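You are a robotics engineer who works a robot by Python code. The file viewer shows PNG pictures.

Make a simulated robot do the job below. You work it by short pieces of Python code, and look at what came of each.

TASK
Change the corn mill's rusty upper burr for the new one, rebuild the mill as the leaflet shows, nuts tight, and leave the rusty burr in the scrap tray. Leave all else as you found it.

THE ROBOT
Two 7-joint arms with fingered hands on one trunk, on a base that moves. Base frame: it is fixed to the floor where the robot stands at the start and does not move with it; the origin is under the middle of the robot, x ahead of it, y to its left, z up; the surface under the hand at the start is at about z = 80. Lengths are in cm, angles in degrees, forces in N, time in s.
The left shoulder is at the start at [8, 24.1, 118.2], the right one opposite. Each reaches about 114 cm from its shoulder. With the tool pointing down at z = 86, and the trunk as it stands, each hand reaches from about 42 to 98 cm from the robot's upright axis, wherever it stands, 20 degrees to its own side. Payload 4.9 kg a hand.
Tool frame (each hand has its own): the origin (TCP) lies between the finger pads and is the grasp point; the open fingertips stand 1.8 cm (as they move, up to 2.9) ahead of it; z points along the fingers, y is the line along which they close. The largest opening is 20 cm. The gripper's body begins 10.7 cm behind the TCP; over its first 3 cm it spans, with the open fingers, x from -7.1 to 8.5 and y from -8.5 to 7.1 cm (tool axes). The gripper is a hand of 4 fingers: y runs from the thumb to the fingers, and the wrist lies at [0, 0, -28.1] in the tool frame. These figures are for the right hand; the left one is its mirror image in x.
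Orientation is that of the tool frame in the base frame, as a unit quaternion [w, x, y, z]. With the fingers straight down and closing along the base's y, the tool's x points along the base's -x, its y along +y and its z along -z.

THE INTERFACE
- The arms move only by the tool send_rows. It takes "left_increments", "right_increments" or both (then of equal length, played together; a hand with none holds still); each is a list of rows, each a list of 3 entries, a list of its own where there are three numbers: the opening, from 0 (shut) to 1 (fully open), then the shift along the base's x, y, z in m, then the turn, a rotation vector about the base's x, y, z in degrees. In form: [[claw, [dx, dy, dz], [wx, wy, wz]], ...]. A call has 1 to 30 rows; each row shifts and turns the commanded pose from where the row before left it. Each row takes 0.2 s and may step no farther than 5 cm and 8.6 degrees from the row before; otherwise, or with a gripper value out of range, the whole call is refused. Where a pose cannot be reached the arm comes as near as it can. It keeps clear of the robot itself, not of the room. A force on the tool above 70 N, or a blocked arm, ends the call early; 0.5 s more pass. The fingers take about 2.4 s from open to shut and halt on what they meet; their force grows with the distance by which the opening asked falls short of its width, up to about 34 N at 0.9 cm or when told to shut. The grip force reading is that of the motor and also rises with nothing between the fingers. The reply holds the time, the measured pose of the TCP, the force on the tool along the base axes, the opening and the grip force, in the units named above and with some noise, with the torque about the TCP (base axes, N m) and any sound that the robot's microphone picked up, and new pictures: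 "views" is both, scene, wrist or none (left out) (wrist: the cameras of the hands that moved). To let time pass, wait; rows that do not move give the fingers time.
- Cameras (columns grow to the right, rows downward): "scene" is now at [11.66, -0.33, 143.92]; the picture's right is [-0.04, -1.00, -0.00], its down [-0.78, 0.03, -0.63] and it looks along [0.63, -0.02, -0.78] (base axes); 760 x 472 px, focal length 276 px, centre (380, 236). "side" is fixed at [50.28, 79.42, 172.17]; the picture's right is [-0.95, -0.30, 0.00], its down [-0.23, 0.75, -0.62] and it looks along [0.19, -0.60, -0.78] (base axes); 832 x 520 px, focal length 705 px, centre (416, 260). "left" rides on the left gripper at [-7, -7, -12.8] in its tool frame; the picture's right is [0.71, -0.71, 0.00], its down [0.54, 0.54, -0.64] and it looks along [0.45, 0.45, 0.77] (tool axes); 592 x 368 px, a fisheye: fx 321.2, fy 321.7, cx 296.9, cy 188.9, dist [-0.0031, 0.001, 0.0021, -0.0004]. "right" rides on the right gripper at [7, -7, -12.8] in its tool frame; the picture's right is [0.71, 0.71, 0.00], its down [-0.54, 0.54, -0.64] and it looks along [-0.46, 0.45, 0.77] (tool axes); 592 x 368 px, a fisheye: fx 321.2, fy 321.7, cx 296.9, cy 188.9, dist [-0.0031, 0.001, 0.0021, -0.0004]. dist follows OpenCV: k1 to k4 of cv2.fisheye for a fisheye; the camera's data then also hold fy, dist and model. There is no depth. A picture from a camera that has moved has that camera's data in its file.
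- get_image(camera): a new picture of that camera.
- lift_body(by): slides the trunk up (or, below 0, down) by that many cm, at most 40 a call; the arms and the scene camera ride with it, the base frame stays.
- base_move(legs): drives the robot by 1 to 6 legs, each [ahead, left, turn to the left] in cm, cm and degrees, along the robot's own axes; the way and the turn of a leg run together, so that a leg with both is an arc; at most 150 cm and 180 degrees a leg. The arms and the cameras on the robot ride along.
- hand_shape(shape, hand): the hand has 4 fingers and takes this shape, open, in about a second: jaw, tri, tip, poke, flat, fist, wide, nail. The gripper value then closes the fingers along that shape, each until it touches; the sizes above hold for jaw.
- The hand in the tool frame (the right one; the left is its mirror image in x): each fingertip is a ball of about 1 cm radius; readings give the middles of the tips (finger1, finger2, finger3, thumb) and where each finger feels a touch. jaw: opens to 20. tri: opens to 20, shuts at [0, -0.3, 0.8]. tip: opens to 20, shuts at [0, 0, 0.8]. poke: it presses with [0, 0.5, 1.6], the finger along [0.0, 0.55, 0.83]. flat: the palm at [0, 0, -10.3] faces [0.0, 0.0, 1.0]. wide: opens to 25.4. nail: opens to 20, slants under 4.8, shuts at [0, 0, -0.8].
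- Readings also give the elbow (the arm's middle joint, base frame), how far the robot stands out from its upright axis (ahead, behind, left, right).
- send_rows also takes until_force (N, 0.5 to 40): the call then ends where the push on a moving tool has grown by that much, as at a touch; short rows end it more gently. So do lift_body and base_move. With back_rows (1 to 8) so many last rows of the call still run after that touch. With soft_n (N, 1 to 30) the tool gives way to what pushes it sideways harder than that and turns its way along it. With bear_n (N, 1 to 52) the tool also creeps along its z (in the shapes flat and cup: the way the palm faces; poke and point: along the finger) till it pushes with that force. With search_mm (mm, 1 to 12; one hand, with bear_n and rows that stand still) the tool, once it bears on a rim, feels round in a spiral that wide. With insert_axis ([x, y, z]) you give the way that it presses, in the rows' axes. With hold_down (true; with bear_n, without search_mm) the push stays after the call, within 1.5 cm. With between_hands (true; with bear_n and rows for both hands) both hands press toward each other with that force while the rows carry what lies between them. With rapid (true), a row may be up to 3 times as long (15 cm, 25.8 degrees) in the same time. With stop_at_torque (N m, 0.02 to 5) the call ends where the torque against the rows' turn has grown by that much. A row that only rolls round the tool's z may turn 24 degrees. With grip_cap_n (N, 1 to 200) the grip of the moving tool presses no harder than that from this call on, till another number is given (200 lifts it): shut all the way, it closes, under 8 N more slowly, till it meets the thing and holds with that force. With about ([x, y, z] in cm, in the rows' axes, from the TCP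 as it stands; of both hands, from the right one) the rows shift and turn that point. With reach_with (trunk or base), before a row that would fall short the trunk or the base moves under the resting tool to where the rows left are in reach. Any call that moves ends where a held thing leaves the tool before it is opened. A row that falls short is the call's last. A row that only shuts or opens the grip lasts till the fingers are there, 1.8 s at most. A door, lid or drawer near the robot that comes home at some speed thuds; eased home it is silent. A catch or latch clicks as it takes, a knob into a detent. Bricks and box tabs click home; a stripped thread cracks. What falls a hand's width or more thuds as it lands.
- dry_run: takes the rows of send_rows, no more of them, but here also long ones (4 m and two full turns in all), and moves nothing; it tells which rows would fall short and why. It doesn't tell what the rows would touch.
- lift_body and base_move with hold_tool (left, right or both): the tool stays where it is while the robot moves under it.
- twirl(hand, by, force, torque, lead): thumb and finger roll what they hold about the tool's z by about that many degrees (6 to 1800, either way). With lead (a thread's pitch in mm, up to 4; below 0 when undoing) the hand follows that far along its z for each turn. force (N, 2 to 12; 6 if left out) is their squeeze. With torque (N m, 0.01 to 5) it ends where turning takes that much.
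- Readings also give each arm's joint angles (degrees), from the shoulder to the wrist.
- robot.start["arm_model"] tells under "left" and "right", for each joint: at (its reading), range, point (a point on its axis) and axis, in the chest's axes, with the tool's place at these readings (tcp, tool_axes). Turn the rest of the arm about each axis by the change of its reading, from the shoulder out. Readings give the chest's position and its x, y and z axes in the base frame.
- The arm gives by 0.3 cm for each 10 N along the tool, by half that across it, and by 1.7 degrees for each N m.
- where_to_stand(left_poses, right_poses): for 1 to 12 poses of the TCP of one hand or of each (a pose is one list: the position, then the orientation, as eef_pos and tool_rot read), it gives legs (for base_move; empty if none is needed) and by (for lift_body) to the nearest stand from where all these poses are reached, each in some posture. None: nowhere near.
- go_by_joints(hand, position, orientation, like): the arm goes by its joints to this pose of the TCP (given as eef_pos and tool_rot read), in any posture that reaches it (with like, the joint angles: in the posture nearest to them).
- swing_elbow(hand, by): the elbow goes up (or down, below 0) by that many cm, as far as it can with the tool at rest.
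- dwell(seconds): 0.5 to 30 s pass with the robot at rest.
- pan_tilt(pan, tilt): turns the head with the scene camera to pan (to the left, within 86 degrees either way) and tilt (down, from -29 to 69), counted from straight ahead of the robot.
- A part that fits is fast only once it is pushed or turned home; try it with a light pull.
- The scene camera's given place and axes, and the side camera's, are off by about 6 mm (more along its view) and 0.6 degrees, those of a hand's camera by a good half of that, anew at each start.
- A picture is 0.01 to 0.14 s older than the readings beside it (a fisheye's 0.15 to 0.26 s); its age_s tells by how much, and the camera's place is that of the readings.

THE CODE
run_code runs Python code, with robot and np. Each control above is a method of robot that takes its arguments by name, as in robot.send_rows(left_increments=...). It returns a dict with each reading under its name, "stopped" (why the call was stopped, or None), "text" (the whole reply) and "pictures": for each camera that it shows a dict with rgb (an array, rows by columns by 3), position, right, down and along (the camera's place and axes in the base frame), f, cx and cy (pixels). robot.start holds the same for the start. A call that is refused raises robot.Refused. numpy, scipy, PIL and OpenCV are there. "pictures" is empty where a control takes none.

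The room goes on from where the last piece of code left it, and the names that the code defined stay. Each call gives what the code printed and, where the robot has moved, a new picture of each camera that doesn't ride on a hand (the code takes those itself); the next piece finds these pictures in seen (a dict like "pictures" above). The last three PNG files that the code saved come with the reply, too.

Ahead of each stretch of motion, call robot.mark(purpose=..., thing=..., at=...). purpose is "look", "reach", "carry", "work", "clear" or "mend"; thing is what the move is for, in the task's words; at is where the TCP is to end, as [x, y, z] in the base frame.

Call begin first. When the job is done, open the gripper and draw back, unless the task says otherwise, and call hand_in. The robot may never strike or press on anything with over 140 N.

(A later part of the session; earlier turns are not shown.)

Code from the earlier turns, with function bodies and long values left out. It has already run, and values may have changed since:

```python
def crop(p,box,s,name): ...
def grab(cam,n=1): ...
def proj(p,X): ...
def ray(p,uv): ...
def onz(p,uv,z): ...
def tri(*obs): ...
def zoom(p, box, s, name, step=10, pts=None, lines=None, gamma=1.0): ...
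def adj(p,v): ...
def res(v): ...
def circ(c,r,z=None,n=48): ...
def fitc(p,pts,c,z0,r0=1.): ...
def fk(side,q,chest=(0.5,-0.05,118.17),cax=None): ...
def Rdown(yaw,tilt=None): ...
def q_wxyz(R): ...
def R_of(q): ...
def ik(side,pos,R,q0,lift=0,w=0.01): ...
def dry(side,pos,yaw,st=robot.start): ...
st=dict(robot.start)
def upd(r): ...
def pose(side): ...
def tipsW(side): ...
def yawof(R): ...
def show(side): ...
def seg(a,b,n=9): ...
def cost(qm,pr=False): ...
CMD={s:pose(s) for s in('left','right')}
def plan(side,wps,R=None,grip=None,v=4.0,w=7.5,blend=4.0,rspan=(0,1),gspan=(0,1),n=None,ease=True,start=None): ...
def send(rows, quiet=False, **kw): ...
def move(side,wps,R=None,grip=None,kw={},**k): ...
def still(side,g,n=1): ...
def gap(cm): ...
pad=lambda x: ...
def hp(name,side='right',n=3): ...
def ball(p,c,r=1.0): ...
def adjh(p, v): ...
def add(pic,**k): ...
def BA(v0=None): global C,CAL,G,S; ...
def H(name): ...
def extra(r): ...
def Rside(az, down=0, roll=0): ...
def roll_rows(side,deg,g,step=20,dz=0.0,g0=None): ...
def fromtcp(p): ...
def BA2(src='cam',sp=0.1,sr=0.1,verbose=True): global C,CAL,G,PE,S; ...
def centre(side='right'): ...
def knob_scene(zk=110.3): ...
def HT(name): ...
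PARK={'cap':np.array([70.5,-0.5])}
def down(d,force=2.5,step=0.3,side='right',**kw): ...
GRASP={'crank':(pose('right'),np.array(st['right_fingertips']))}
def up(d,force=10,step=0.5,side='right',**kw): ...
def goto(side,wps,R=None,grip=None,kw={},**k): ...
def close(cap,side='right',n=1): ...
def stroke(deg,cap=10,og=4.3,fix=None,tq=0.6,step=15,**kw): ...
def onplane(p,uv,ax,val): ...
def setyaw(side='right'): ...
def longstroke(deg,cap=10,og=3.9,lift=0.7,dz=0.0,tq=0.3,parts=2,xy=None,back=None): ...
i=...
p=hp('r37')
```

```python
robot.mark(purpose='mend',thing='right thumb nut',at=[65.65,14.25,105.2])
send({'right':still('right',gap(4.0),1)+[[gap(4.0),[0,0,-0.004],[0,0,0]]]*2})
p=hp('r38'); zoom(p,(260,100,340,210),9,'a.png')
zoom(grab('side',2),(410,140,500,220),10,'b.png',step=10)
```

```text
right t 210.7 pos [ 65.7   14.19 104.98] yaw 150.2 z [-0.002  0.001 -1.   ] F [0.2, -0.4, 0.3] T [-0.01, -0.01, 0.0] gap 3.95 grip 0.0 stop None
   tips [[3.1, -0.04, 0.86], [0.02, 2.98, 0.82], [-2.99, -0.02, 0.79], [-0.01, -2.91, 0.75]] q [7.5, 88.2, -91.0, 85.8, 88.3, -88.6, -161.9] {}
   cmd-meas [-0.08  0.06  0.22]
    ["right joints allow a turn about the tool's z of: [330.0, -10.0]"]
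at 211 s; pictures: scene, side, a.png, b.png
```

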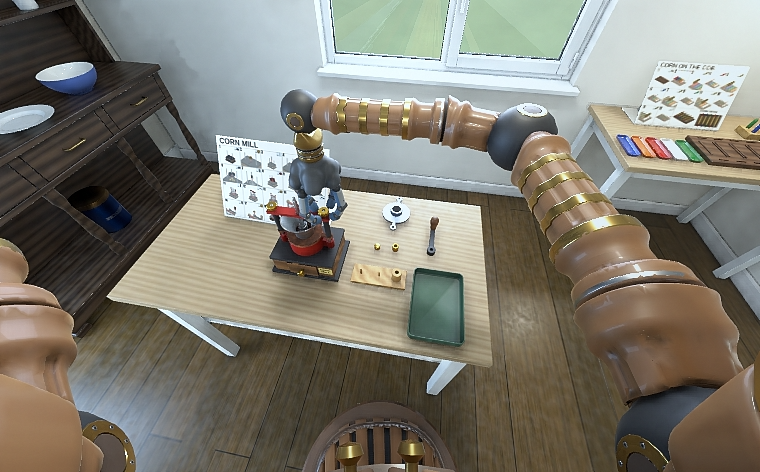

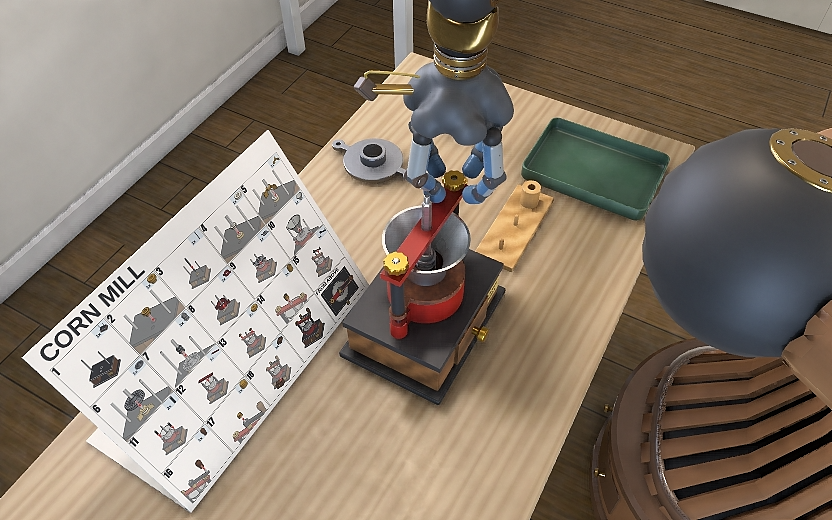

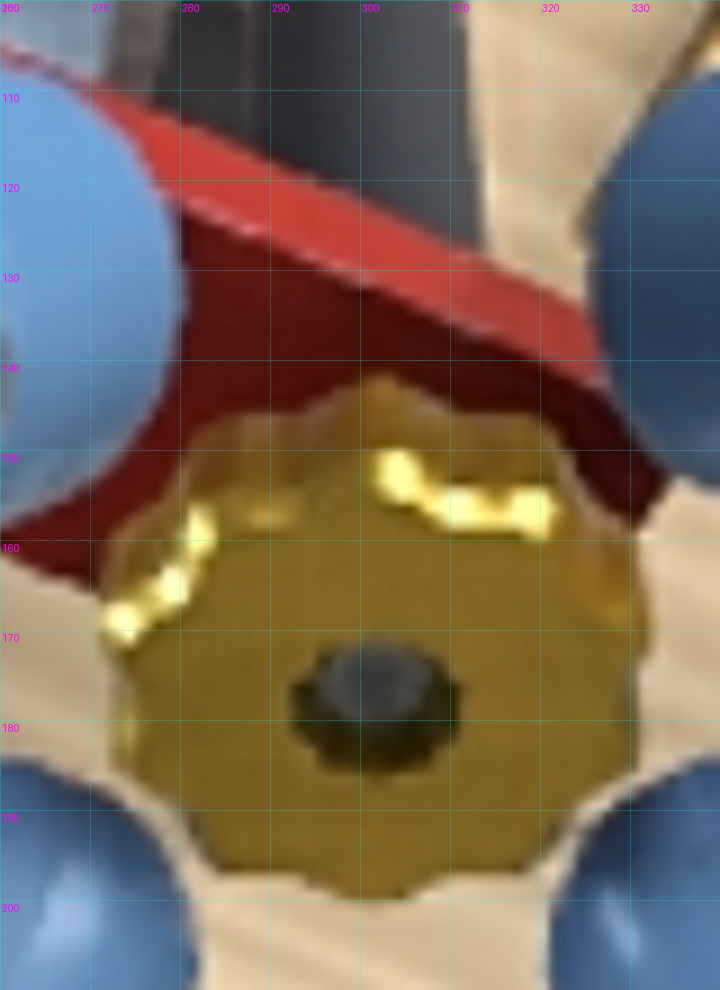

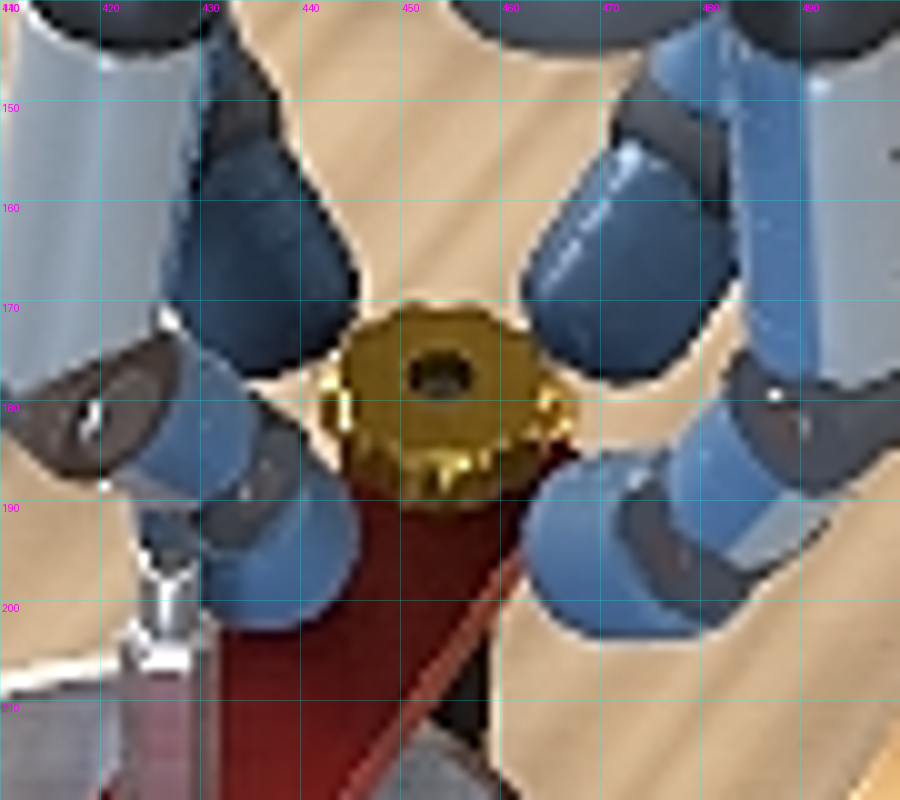

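```python
send({'right':[[gap(4.0),[0,0,0.002],[0,0,0]]]},quiet=True); close(12); centre(); GRASP['nutR']=(pose('right'),np.array(st['right_fingertips']))
robot.mark(purpose='carry',thing='right thumb nut',at=[48.2,23.2,82])
r=up(2.0,force=4,step=0.25)
p=hp('r39'); zoom(p,(260,100,340,210),9,'a.png')
zoom(grab('side',2),(410,140,500,220),10,'b.png',step=10)
```

```text
right t 212.5 pos [ 65.8   14.2  105.04] yaw 150.2 z [-0.003  0.003 -1.   ] F [-0.3, 0.1, -0.5] T [-0.01, 0.02, -0.01] gap 2.49 grip 11.8 stop None
   tips [[2.12, 0.07, 0.78], [-0.03, 2.25, 0.8], [-2.22, 0.03, 0.67], [0.06, -2.25, 0.84]] q [7.5, 88.2, -90.9, 85.7, 88.3, -88.6, -161.9] {'right_touch': [[1.37, -0.01, 0.82], [-0.06, 1.49, 0.83], [-1.6, 0.04, 0.81], [0.12, -1.55, 0.88]]}
   cmd-meas [-0.18  0.05  0.36]
    ["right joints allow a turn about the tool's z of: [330.0, -10.0]"]
   centre tool [-0.05 -0.  ] r 2.21 world [ 65.76  14.23 104.27]
right t 214.6 pos [ 65.71  14.18 107.3 ] yaw 150.2 z [-0.003  0.003 -1.   ] F [0.1, -0.9, -0.7] T [-0.02, 0.0, -0.01] gap 2.49 grip 12.0 stop None
   tips [[2.12, 0.0, 0.73], [-0.03, 2.25, 0.8], [-2.32, -0.02, 0.82], [0.06, -2.25, 0.84]] q [7.6, 89.3, -89.5, 85.9, 89.3, -90.1, -161.9] {'right_touch': [[1.39, -0.1, 0.77], [-0.07, 1.52, 0.8], [-1.58, 0.1, 0.78], [0.11, -1.47, 0.78]]}
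   cmd-meas [-0.09  0.07  0.1 ]
    ["right joints allow a turn about the tool's z of: [330.0, -10.0]"]
at 215 s; pictures: scene, side, a.png, b.png
```

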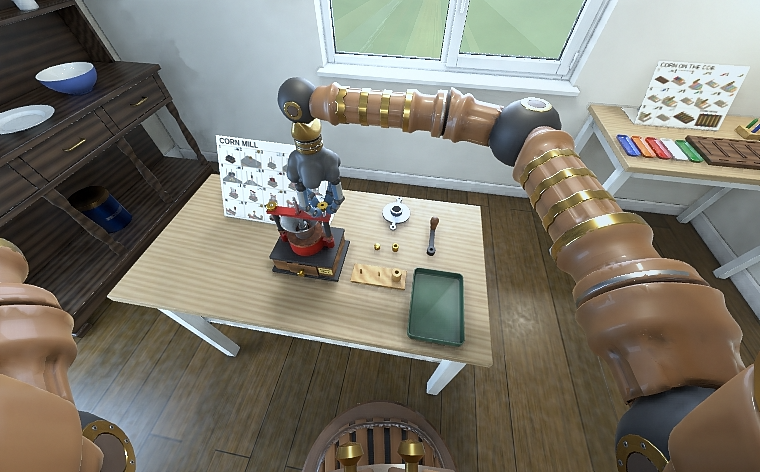

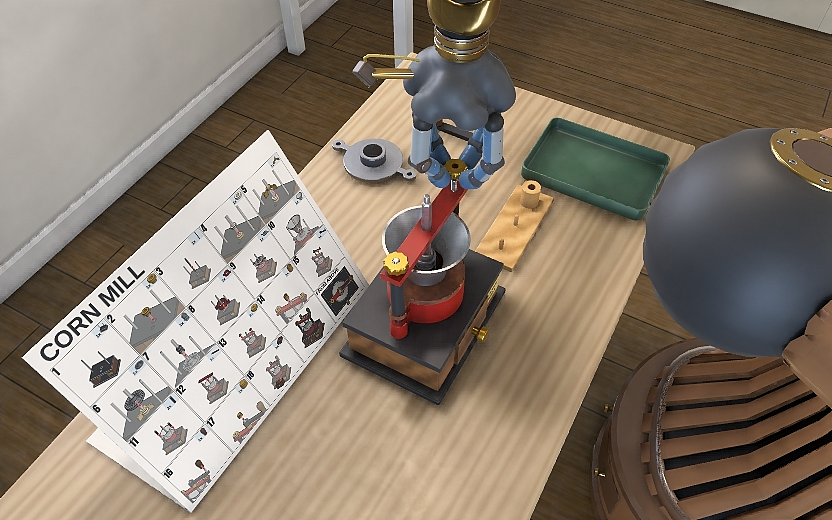

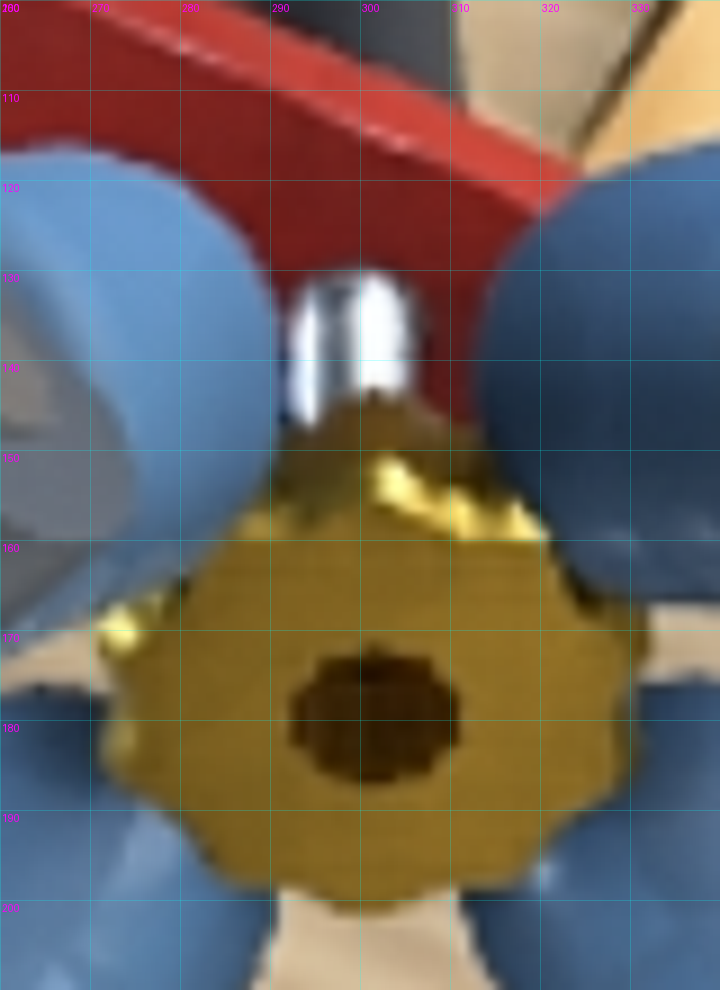

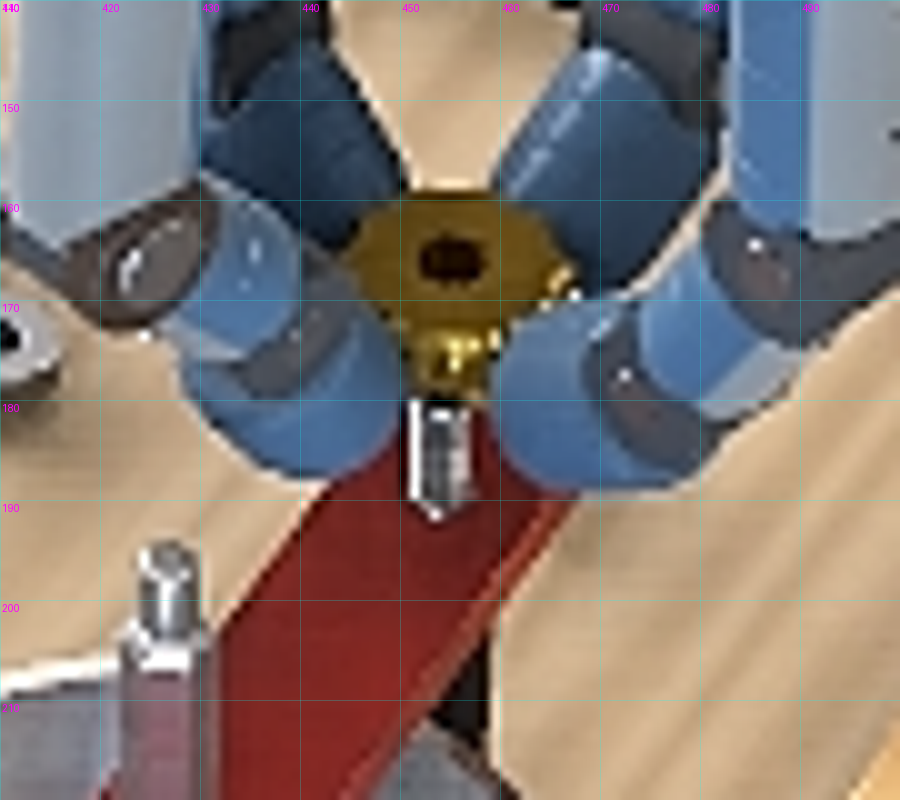

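```python
def plan_yaw(side,wps,dyaw,grip=None,**k):
    # like plan, with a yaw change that may exceed 180 degrees
    rspan=k.pop('rspan',(0,1)); w=k.pop('w',8.0); N=k.pop('n',1)
    while True:
        rows=plan(side,wps,None,grip,n=N,**k); N=len(rows)
        t=np.clip((np.arange(N+1)/N-rspan[0])/(rspan[1]-rspan[0]),0,1)
        if abs(dyaw)*np.diff(t).max()<=w: break
        N+=1
    for i,row in enumerate(rows): row[2]=[0.0,0.0,float(dyaw*(t[i+1]-t[i]))]
    return rows
def moveyaw(wps,dyaw,grip=None,kw={},**k): return send({'right':plan_yaw('right',wps,dyaw,grip,**k)},**kw)
moveyaw([(65.6,14.2,111),(48.2,23.2,107),(48.2,23.2,83.2)],-117,blend=[2,9],rspan=(0.1,0.95),kw=dict(quiet=True))
down(2.0,force=2.5)
p=hp('r40'); zoom(p,(200,60,420,260),4,'a.png')
```

```text
right t 220.3 pos [48.12 23.13 81.91] yaw 33.0 z [ 0.002 -0.006 -1.   ] F [-0.3, 0.1, 0.1] T [0.01, 0.0, -0.03] gap 2.54 grip 11.7 stop stopped in row 6 (right hand): the force on the tool changed by as much as was asked; the commanded pose now lies on the row's line, as far along as the tool got
   tips [[2.12, 0.0, 0.73], [0.06, 2.25, 0.65], [-2.22, 0.05, 0.68], [0.06, -2.25, 0.84]] q [-3.5, 70.8, -101.9, 90.7, 70.1, -79.1, -24.9] {'right_touch': [[1.38, -0.09, 0.93], [-0.1, 1.51, 0.85], [-1.6, 0.03, 0.64], [0.09, -1.55, 0.84]]}
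   cmd-meas [0. 0. 0.]
    ["right joints allow a turn about the tool's z of: [230.0, -150.0]", "stopped in row 6 (right hand): the force on the tool changed by as much as was asked; the commanded pose now lies on the row's line, as far along as the tool got"]
at 220 s; pictures: scene, side, a.png
```

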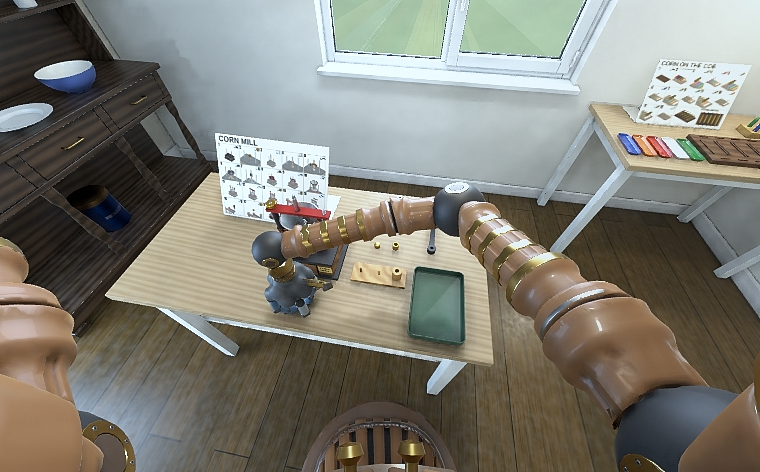

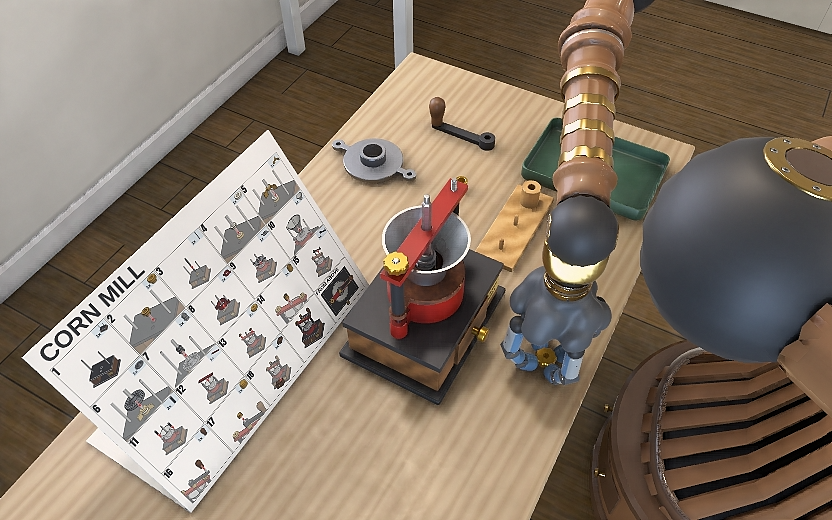

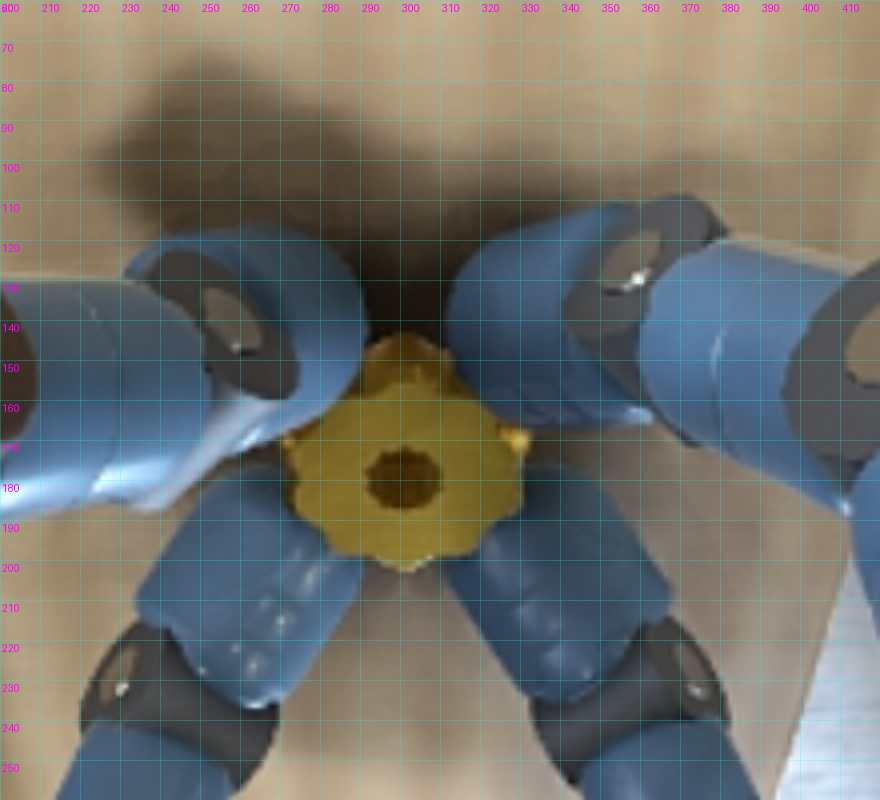

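```python
PARK['nutR']=pose('right'); setyaw()
robot.mark(purpose='clear',thing='right thumb nut',at=[48.1,23.1,85.5])
send({'right':still('right',gap(4.4),1)},quiet=True)
move('right',[(48.12,23.13,85.5)],v=2.5,kw=dict(quiet=True))
p=hp('nutR_parked'); zoom(p,(200,20,420,220),4,'a.png')
robot.mark(purpose='reach',thing='left thumb nut',at=[68.85,29.62,104.9])
moveyaw([(48.5,25,113),(68.85,29.62,114),(68.85,29.62,109)],-174-yawof(CMD['right'][1]),blend=[10,3],rspan=(0.0,0.9),w=8.4)
p=hp('r41'); zoom(p,(150,30,450,250),4,'b.png')
```

```text
right t 228.3 pos [ 69.    29.61 109.04] yaw -174.0 z [-0.006 -0.004 -1.   ] F [0.1, 1.0, -0.1] T [-0.01, 0.01, 0.03] gap 4.36 grip 0.1 stop None
   tips [[3.14, -0.02, 0.79], [0.02, 3.1, 0.84], [-3.18, -0.02, 0.78], [-0.05, -3.16, 0.79]] q [-16.5, 86.4, -79.2, 52.8, 80.6, -96.3, 152.4] {}
   cmd-meas [-0.15  0.01 -0.04]
    ["right joints allow a turn about the tool's z of: [20.0, -320.0]"]
at 228 s; pictures: scene, side, a.png, b.png
```

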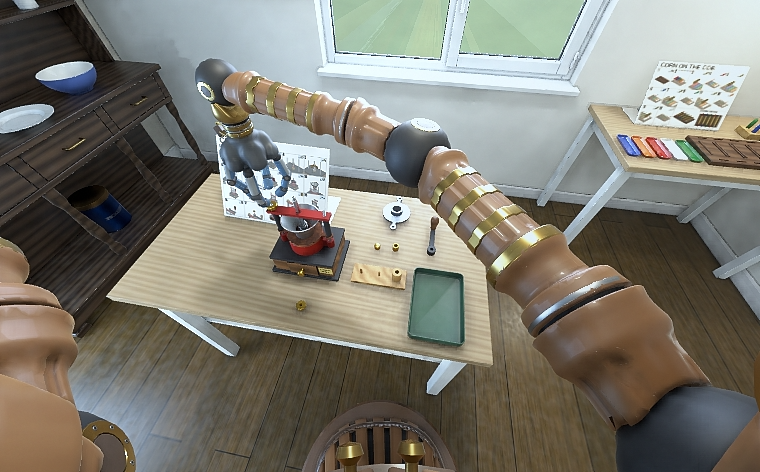

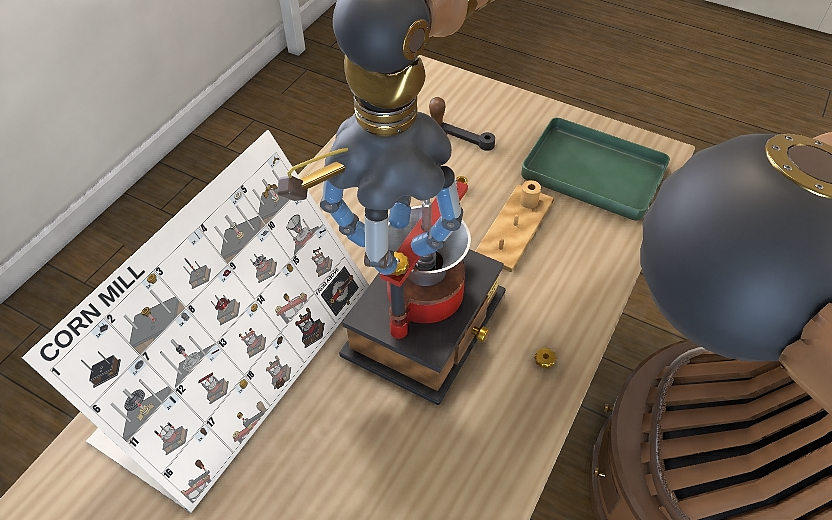

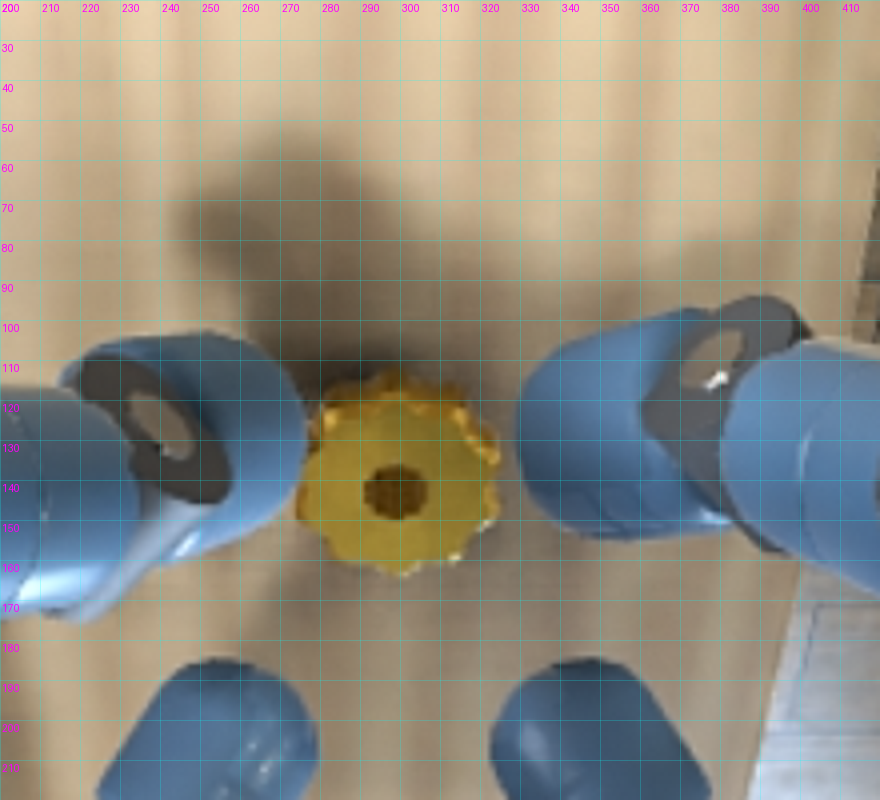

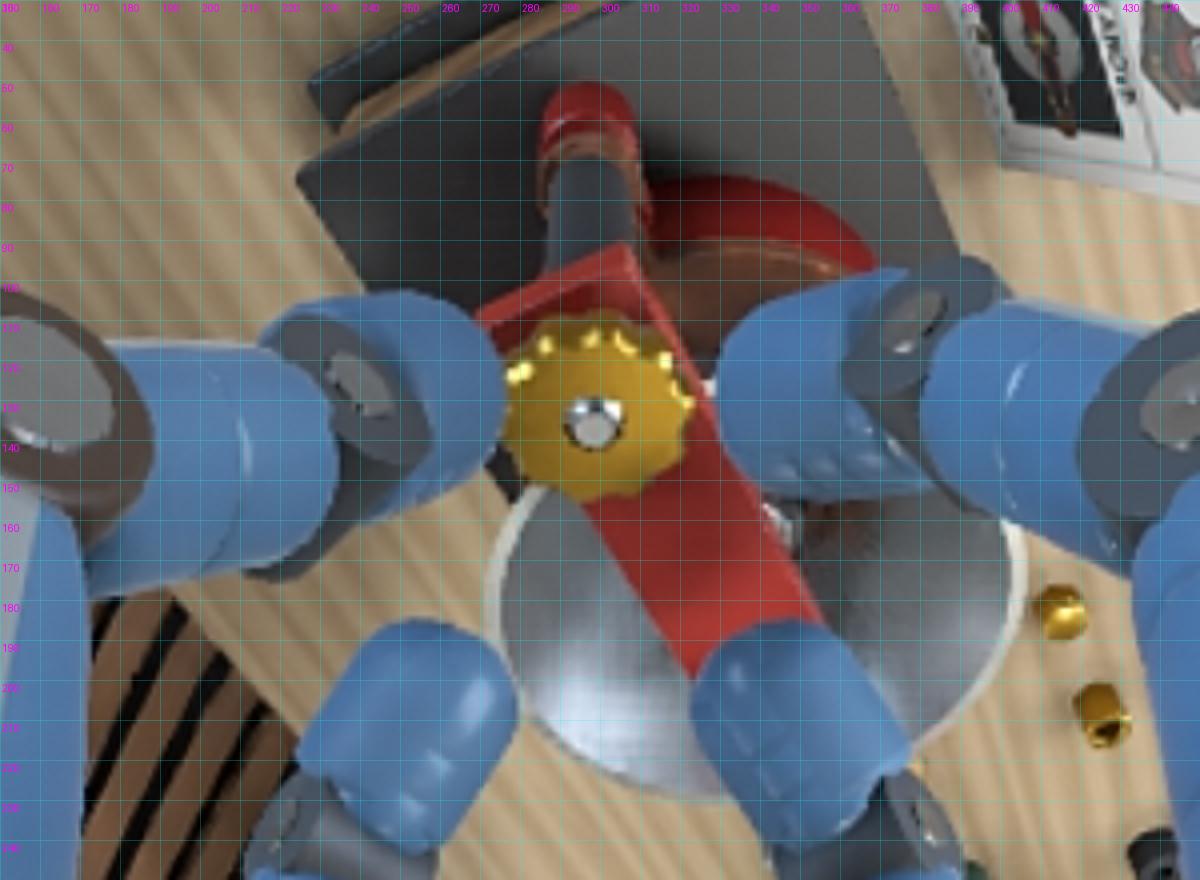

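```python
move('right',[(68.72,29.64,104.85)],grip=gap(4.2),v=1.0,kw=dict(until_force=3,quiet=True))
close(18); c=centre(); p=hp('r42'); zoom(p,(260,130,340,210),9,'a.png')
robot.mark(purpose='work',thing='left thumb nut',at=[68.8,29.62,105.3])
for d in (16,8,12):
    r=send({'right':roll_rows('right',d,0.0,step=6)},stop_at_torque=0.7)
    if r['stopped']: break
```

```text
right t 232.7 pos [ 68.86  29.72 104.86] yaw -174.0 z [-0.006 -0.004 -1.   ] F [1.7, 1.5, -0.3] T [-0.03, -0.03, -0.05] gap 2.38 grip 12.7 stop None
   tips [[2.1, -0.07, 0.79], [0.0, 2.29, 0.74], [-2.28, -0.13, 0.76], [0.02, -1.96, 0.82]] q [-16.6, 83.3, -79.6, 52.9, 78.4, -94.1, 152.4] {'right_touch': [[1.42, 0.29, 0.78], [0.03, 1.67, 0.81], [-1.64, 0.04, 0.79], [-0.06, -1.32, 0.74]]}
   cmd-meas [-0.14 -0.08 -0.01]
    ["right joints allow a turn about the tool's z of: [20.0, -320.0]"]
   centre tool [-0.1   0.16] r 2.17 world [ 68.78  29.55 104.08]
right t 233.8 pos [ 68.98  29.85 104.92] yaw -158.4 z [-0.006 -0.001 -1.   ] F [1.7, 3.0, 0.1] T [-0.04, 0.03, -0.31] gap 2.33 grip 18.3 stop None
   tips [[1.93, 0.38, 0.79], [-0.43, 2.36, 0.89], [-2.25, -0.41, 0.88], [-0.03, -1.95, 0.82]] q [-16.4, 84.2, -81.3, 52.6, 80.3, -93.3, 136.7] {'right_touch': [[1.27, 0.31, 0.69], [-0.23, 1.65, 0.83], [-1.76, -0.27, 0.8], [-0.26, -1.28, 0.78]]}
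   cmd-meas [-0.26 -0.21 -0.07]
    ["right joints allow a turn about the tool's z of: [40.0, -300.0]"]
right t 234.7 pos [ 68.63  29.71 104.9 ] yaw -150.2 z [-0.007 -0.006 -1.   ] F [-5.3, 1.2, -0.4] T [0.04, -0.05, -0.06] gap 2.33 grip 18.4 stop None
   tips [[2.14, -0.52, 0.84], [0.47, 2.35, 0.76], [-2.05, 0.33, 0.69], [0.09, -1.88, 0.6]] q [-16.4, 84.1, -81.3, 53.1, 80.1, -93.5, 128.9] {'right_touch': [[1.42, -0.21, 0.74], [0.49, 1.6, 0.83], [-1.4, 0.38, 0.75], [0.16, -1.12, 0.7]]}
   cmd-meas [ 0.09 -0.07 -0.05]
    ["right joints allow a turn about the tool's z of: [40.0, -300.0]"]
right t 235.5 pos [ 68.67  29.72 104.91] yaw -138.3 z [-0.006 -0.002 -1.   ] F [-6.1, 0.7, -0.1] T [0.0, 0.03, -0.03] gap 2.32 grip 17.8 stop None
   tips [[1.99, -0.28, 0.81], [0.28, 2.29, 0.86], [-2.11, 0.02, 0.8], [0.09, -1.88, 0.6]] q [-16.4, 84.0, -81.0, 53.1, 79.9, -93.5, 116.9] {'right_touch': [[1.44, 0.03, 0.76], [0.21, 1.64, 0.79], [-1.52, 0.12, 0.79], [0.07, -1.18, 0.7]]}
   cmd-meas [ 0.05 -0.08 -0.06]
    ["right joints allow a turn about the tool's z of: [60.0, -280.0]"]
at 235 s; pictures: scene, side, a.png
```

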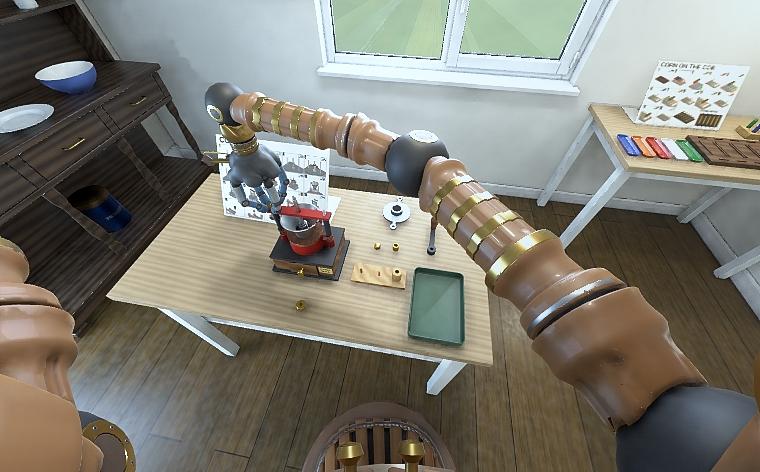

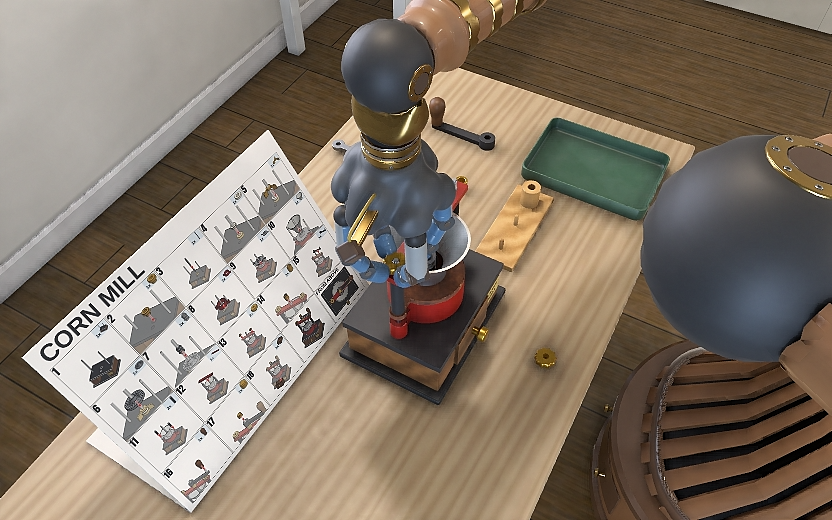

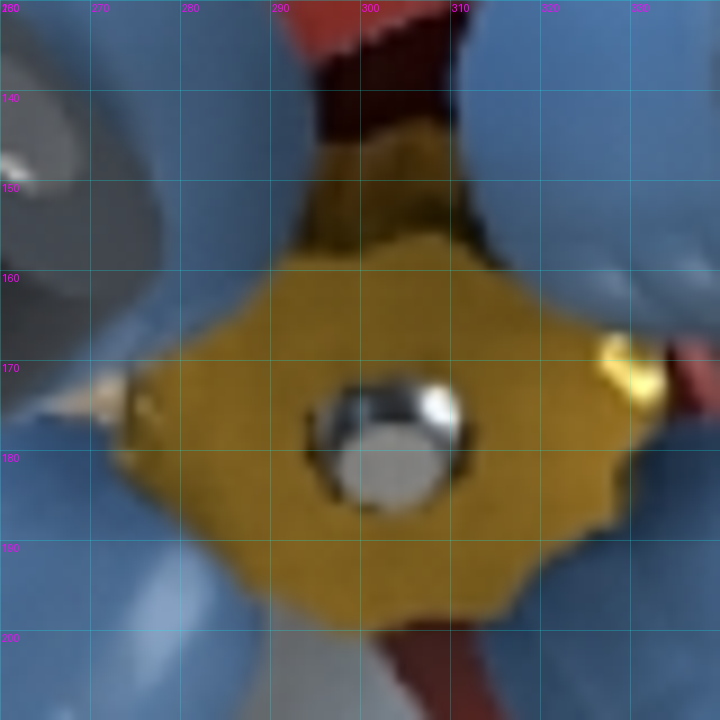

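```python
send({'right':still('right',gap(3.8),1)+[[gap(3.8),[0.0003,-0.0010,0],[0,0,0]]]+still('right',0.0,1)},grip_cap_n=9,quiet=True); centre()
r=send({'right':roll_rows('right',275,0.0,step=20)},stop_at_torque=0.3)
for i in range(3):
    if r['stopped']: break
    r=longstroke(311,cap=9,dz=0.07,parts=1,lift=0.6)
p=hp('r43'); zoom(p,(260,130,340,210),9,'a.png')
```

```text
centre tool [-0.06 -0.02] r 2.19 world [ 68.86  29.61 104.29]
right t 242.0 pos [ 68.83  29.46 105.04] yaw 137.2 z [-0.009  0.004 -1.   ] F [-1.9, -1.4, 0.4] T [0.0, 0.02, -0.04] gap 2.55 grip 8.9 stop None
   tips [[2.19, 0.02, 0.8], [0.01, 2.13, 0.71], [-2.28, 0.0, 0.93], [0.03, -2.15, 0.84]] q [-15.7, 86.2, -86.5, 53.4, 85.1, -90.3, -158.2] {'right_touch': [[1.53, 0.0, 0.75], [0.03, 1.58, 0.79], [-1.57, -0.06, 0.84], [0.0, -1.46, 0.7]]}
   cmd-meas [-0.08  0.08 -0.19]
    ["right joints allow a turn about the tool's z of: [330.0, -10.0]"]
   centre tool [-0.11  0.08] r 2.23 world [ 68.77  29.5  104.28]
right t 251.9 pos [ 69.02  29.57 105.01] yaw 137.2 z [-0.006  0.002 -1.   ] F [-0.7, -0.5, 2.2] T [0.06, -0.03, -0.04] gap 2.61 grip 9.6 stop None
   tips [[2.1, -0.02, 0.75], [-0.09, 2.35, 0.7], [-2.33, 0.0, 0.85], [0.07, -2.07, 0.78]] q [-15.6, 86.7, -86.7, 53.5, 85.6, -90.3, -158.2] {'right_touch': [[1.4, 0.17, 0.73], [-0.01, 1.6, 0.72], [-1.59, -0.17, 0.77], [-0.2, -1.42, 0.84]]}
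   cmd-meas [-0.27 -0.03 -0.09]
    ["right joints allow a turn about the tool's z of: [330.0, -10.0]"]
   centre tool [-0.11  0.02] r 2.22 world [ 68.78  29.5  104.3 ]
right t 261.5 pos [ 68.86  29.43 105.21] yaw 137.4 z [-0.     0.004 -1.   ] F [1.1, -1.1, 3.1] T [0.02, 0.03, -0.02] gap 2.54 grip 8.8 stop None
   tips [[2.1, -0.05, 0.8], [0.03, 2.23, 0.78], [-2.33, 0.0, 0.85], [0.01, -2.15, 0.82]] q [-15.6, 87.0, -87.0, 53.7, 85.8, -90.3, -158.3] {'right_touch': [[1.36, -0.12, 0.76], [-0.08, 1.54, 0.76], [-1.59, 0.04, 0.77], [0.11, -1.43, 0.76]]}
   cmd-meas [-0.11  0.11 -0.22]
    ["right joints allow a turn about the tool's z of: [330.0, -10.0]"]
   centre tool [-0.07  0.01] r 2.24 world [ 68.76  29.45 104.31]
right t 272.0 pos [ 68.82  29.45 105.23] yaw 137.3 z [-0.006 -0.004 -1.   ] F [-2.5, -1.6, 1.2] T [-0.04, 0.03, -0.06] gap 2.61 grip 9.1 stop None
   tips [[2.2, 0.0, 0.78], [0.0, 2.34, 0.84], [-2.33, 0.0, 0.85], [0.08, -2.01, 0.74]] q [-15.9, 86.8, -86.7, 53.1, 85.6, -90.7, -158.4] {'right_touch': [[1.52, 0.16, 0.78], [0.13, 1.48, 0.83], [-1.57, -0.14, 0.78], [-0.1, -1.41, 0.66]]}
   cmd-meas [-0.07  0.09 -0.17]
    ["right joints allow a turn about the tool's z of: [330.0, -10.0]"]
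at 272 s; pictures: scene, side, a.png
```

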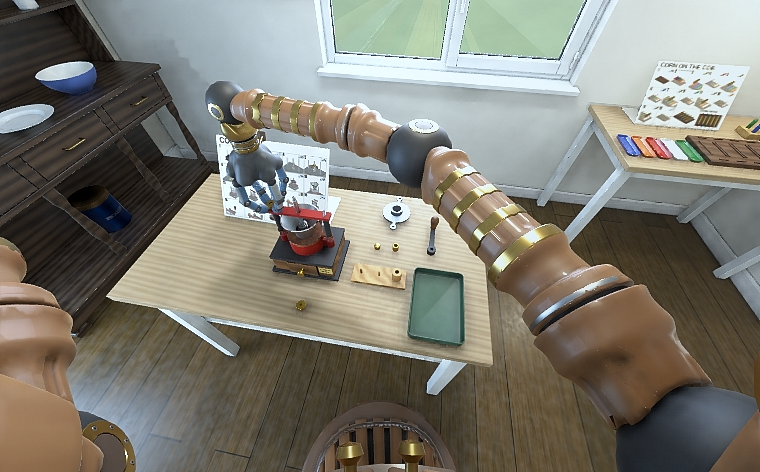

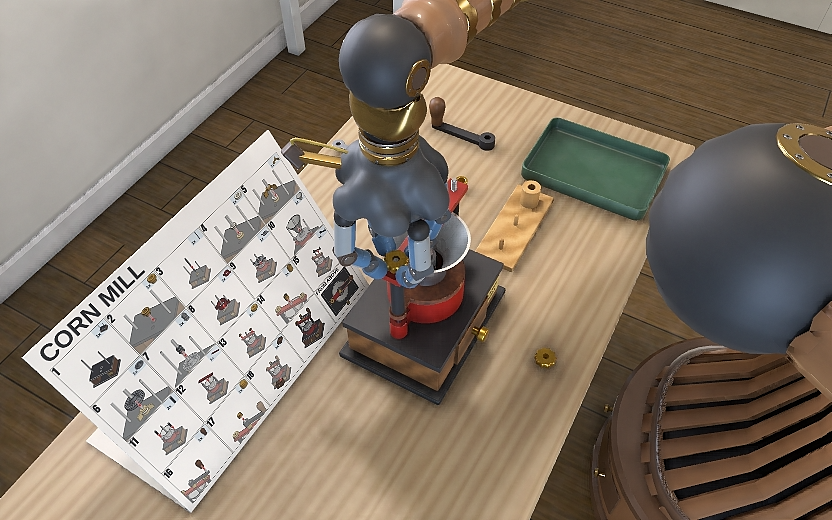

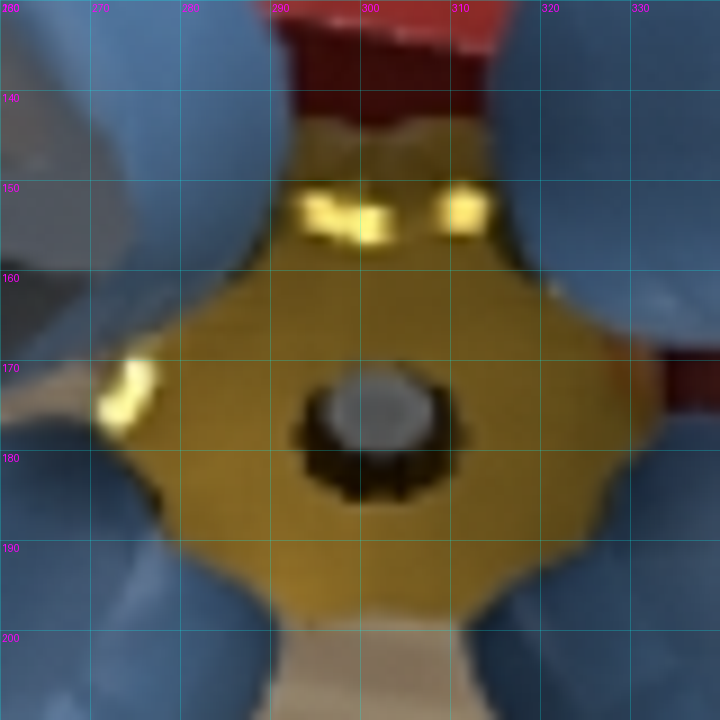

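```python
robot.mark(purpose='carry',thing='left thumb nut',at=[49.6,29.8,82])
r=up(2.0,force=4,step=0.25)
p=hp('r44'); zoom(p,(260,100,340,210),9,'a.png')
```

```text
right t 273.1 pos [ 68.94  29.44 105.19] yaw 137.0 z [-0.007 -0.002 -1.   ] F [-3.1, -1.5, -0.3] T [-0.04, 0.01, -0.05] gap 2.56 grip 9.1 stop stopped in row 3 (right hand): the force on the tool changed by as much as was asked; the commanded pose now lies on the row's line, as far along as the tool got
   tips [[2.2, 0.0, 0.78], [0.01, 2.22, 0.88], [-2.26, 0.11, 0.86], [-0.03, -2.22, 0.69]] q [-15.9, 86.8, -86.5, 53.2, 85.4, -90.9, -158.0] {'right_touch': [[1.49, 0.19, 0.84], [0.17, 1.54, 0.9], [-1.56, -0.14, 0.77], [-0.09, -1.4, 0.81]]}
   cmd-meas [0. 0. 0.]
    ["right joints allow a turn about the tool's z of: [330.0, -10.0]", "stopped in row 3 (right hand): the force on the tool changed by as much as was asked; the commanded pose now lies on the row's line, as far along as the tool got"]
at 273 s; pictures: scene, side, a.png
```

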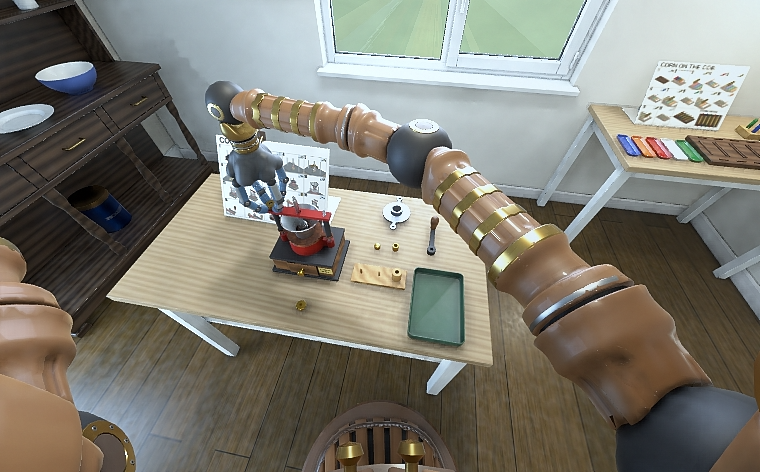

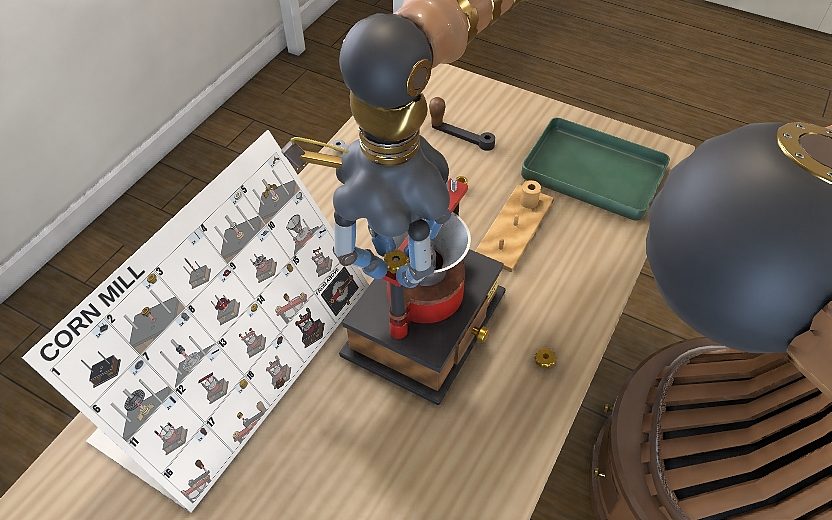

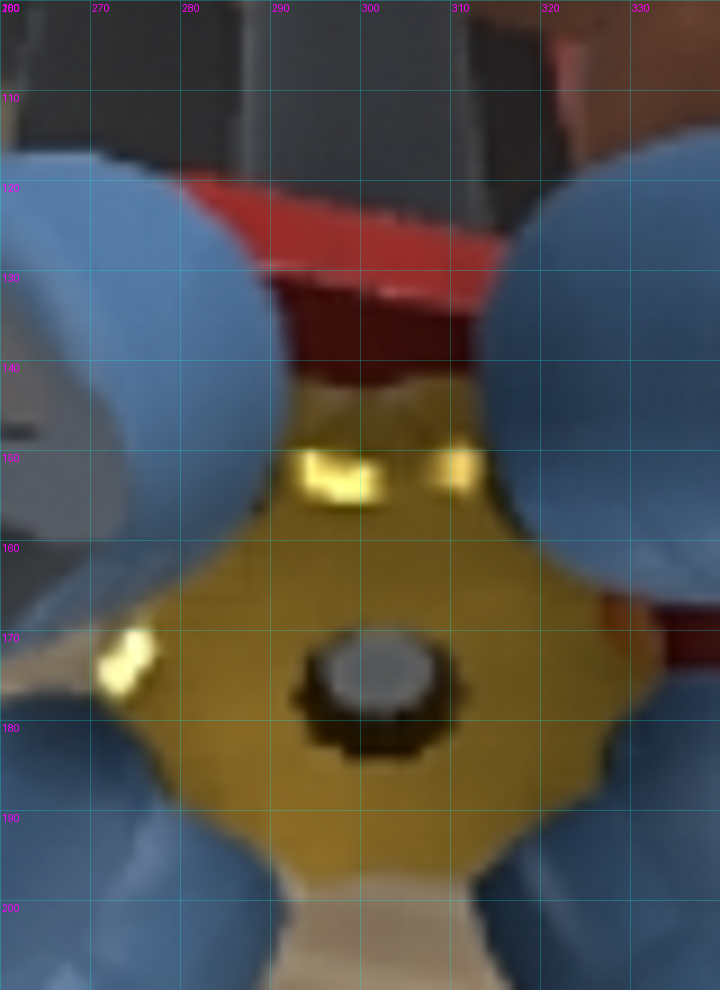

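```python
robot.mark(purpose='work',thing='left thumb nut',at=[68.8,29.5,105.3]); setyaw()
r=longstroke(311,cap=9,dz=0.03,parts=1,lift=0.6,xy=(68.85,29.47))
robot.mark(purpose='carry',thing='left thumb nut',at=[49.6,29.8,82])
r=up(2.0,force=4,step=0.25)
p=hp('r45'); zoom(p,(260,100,340,210),9,'a.png')
```

```text
centre tool [-0.01  0.01] r 2.27 world [ 68.73  29.5  104.49]
right t 282.7 pos [ 68.81  29.59 105.43] yaw 137.3 z [-0.005 -0.002 -1.   ] F [-1.7, -1.7, 0.0] T [-0.03, 0.04, -0.01] gap 2.77 grip 8.9 stop None
   tips [[2.2, 0.0, 0.78], [0.08, 2.26, 0.85], [-2.09, 0.08, 0.76], [0.01, -2.2, 0.72]] q [-16.0, 86.8, -86.6, 53.2, 85.5, -90.8, -158.4] {'right_touch': [[1.5, -0.06, 0.86], [0.03, 1.6, 0.74], [-1.44, 0.07, 0.75], [0.09, -1.5, 0.67]]}
   cmd-meas [ 0.04 -0.12 -0.21]
    ["right joints allow a turn about the tool's z of: [330.0, -10.0]"]
right t 285.3 pos [ 68.9   29.55 107.4 ] yaw 137.1 z [-0.003 -0.001 -1.   ] F [0.1, -0.5, -1.1] T [0.0, 0.0, 0.0] gap 2.78 grip 9.5 stop None
   tips [[2.2, 0.0, 0.78], [0.15, 2.26, 0.76], [-2.1, -0.02, 0.83], [-0.03, -2.25, 0.74]] q [-15.7, 87.9, -85.6, 53.8, 85.7, -92.2, -157.8] {'right_touch': [[1.55, -0.06, 0.83], [0.05, 1.5, 0.82], [-1.43, 0.0, 0.79], [0.09, -1.51, 0.68]]}
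   cmd-meas [-0.05 -0.08 -0.18]
    ["right joints allow a turn about the tool's z of: [330.0, -10.0]"]
at 285 s; pictures: scene, side, a.png
```

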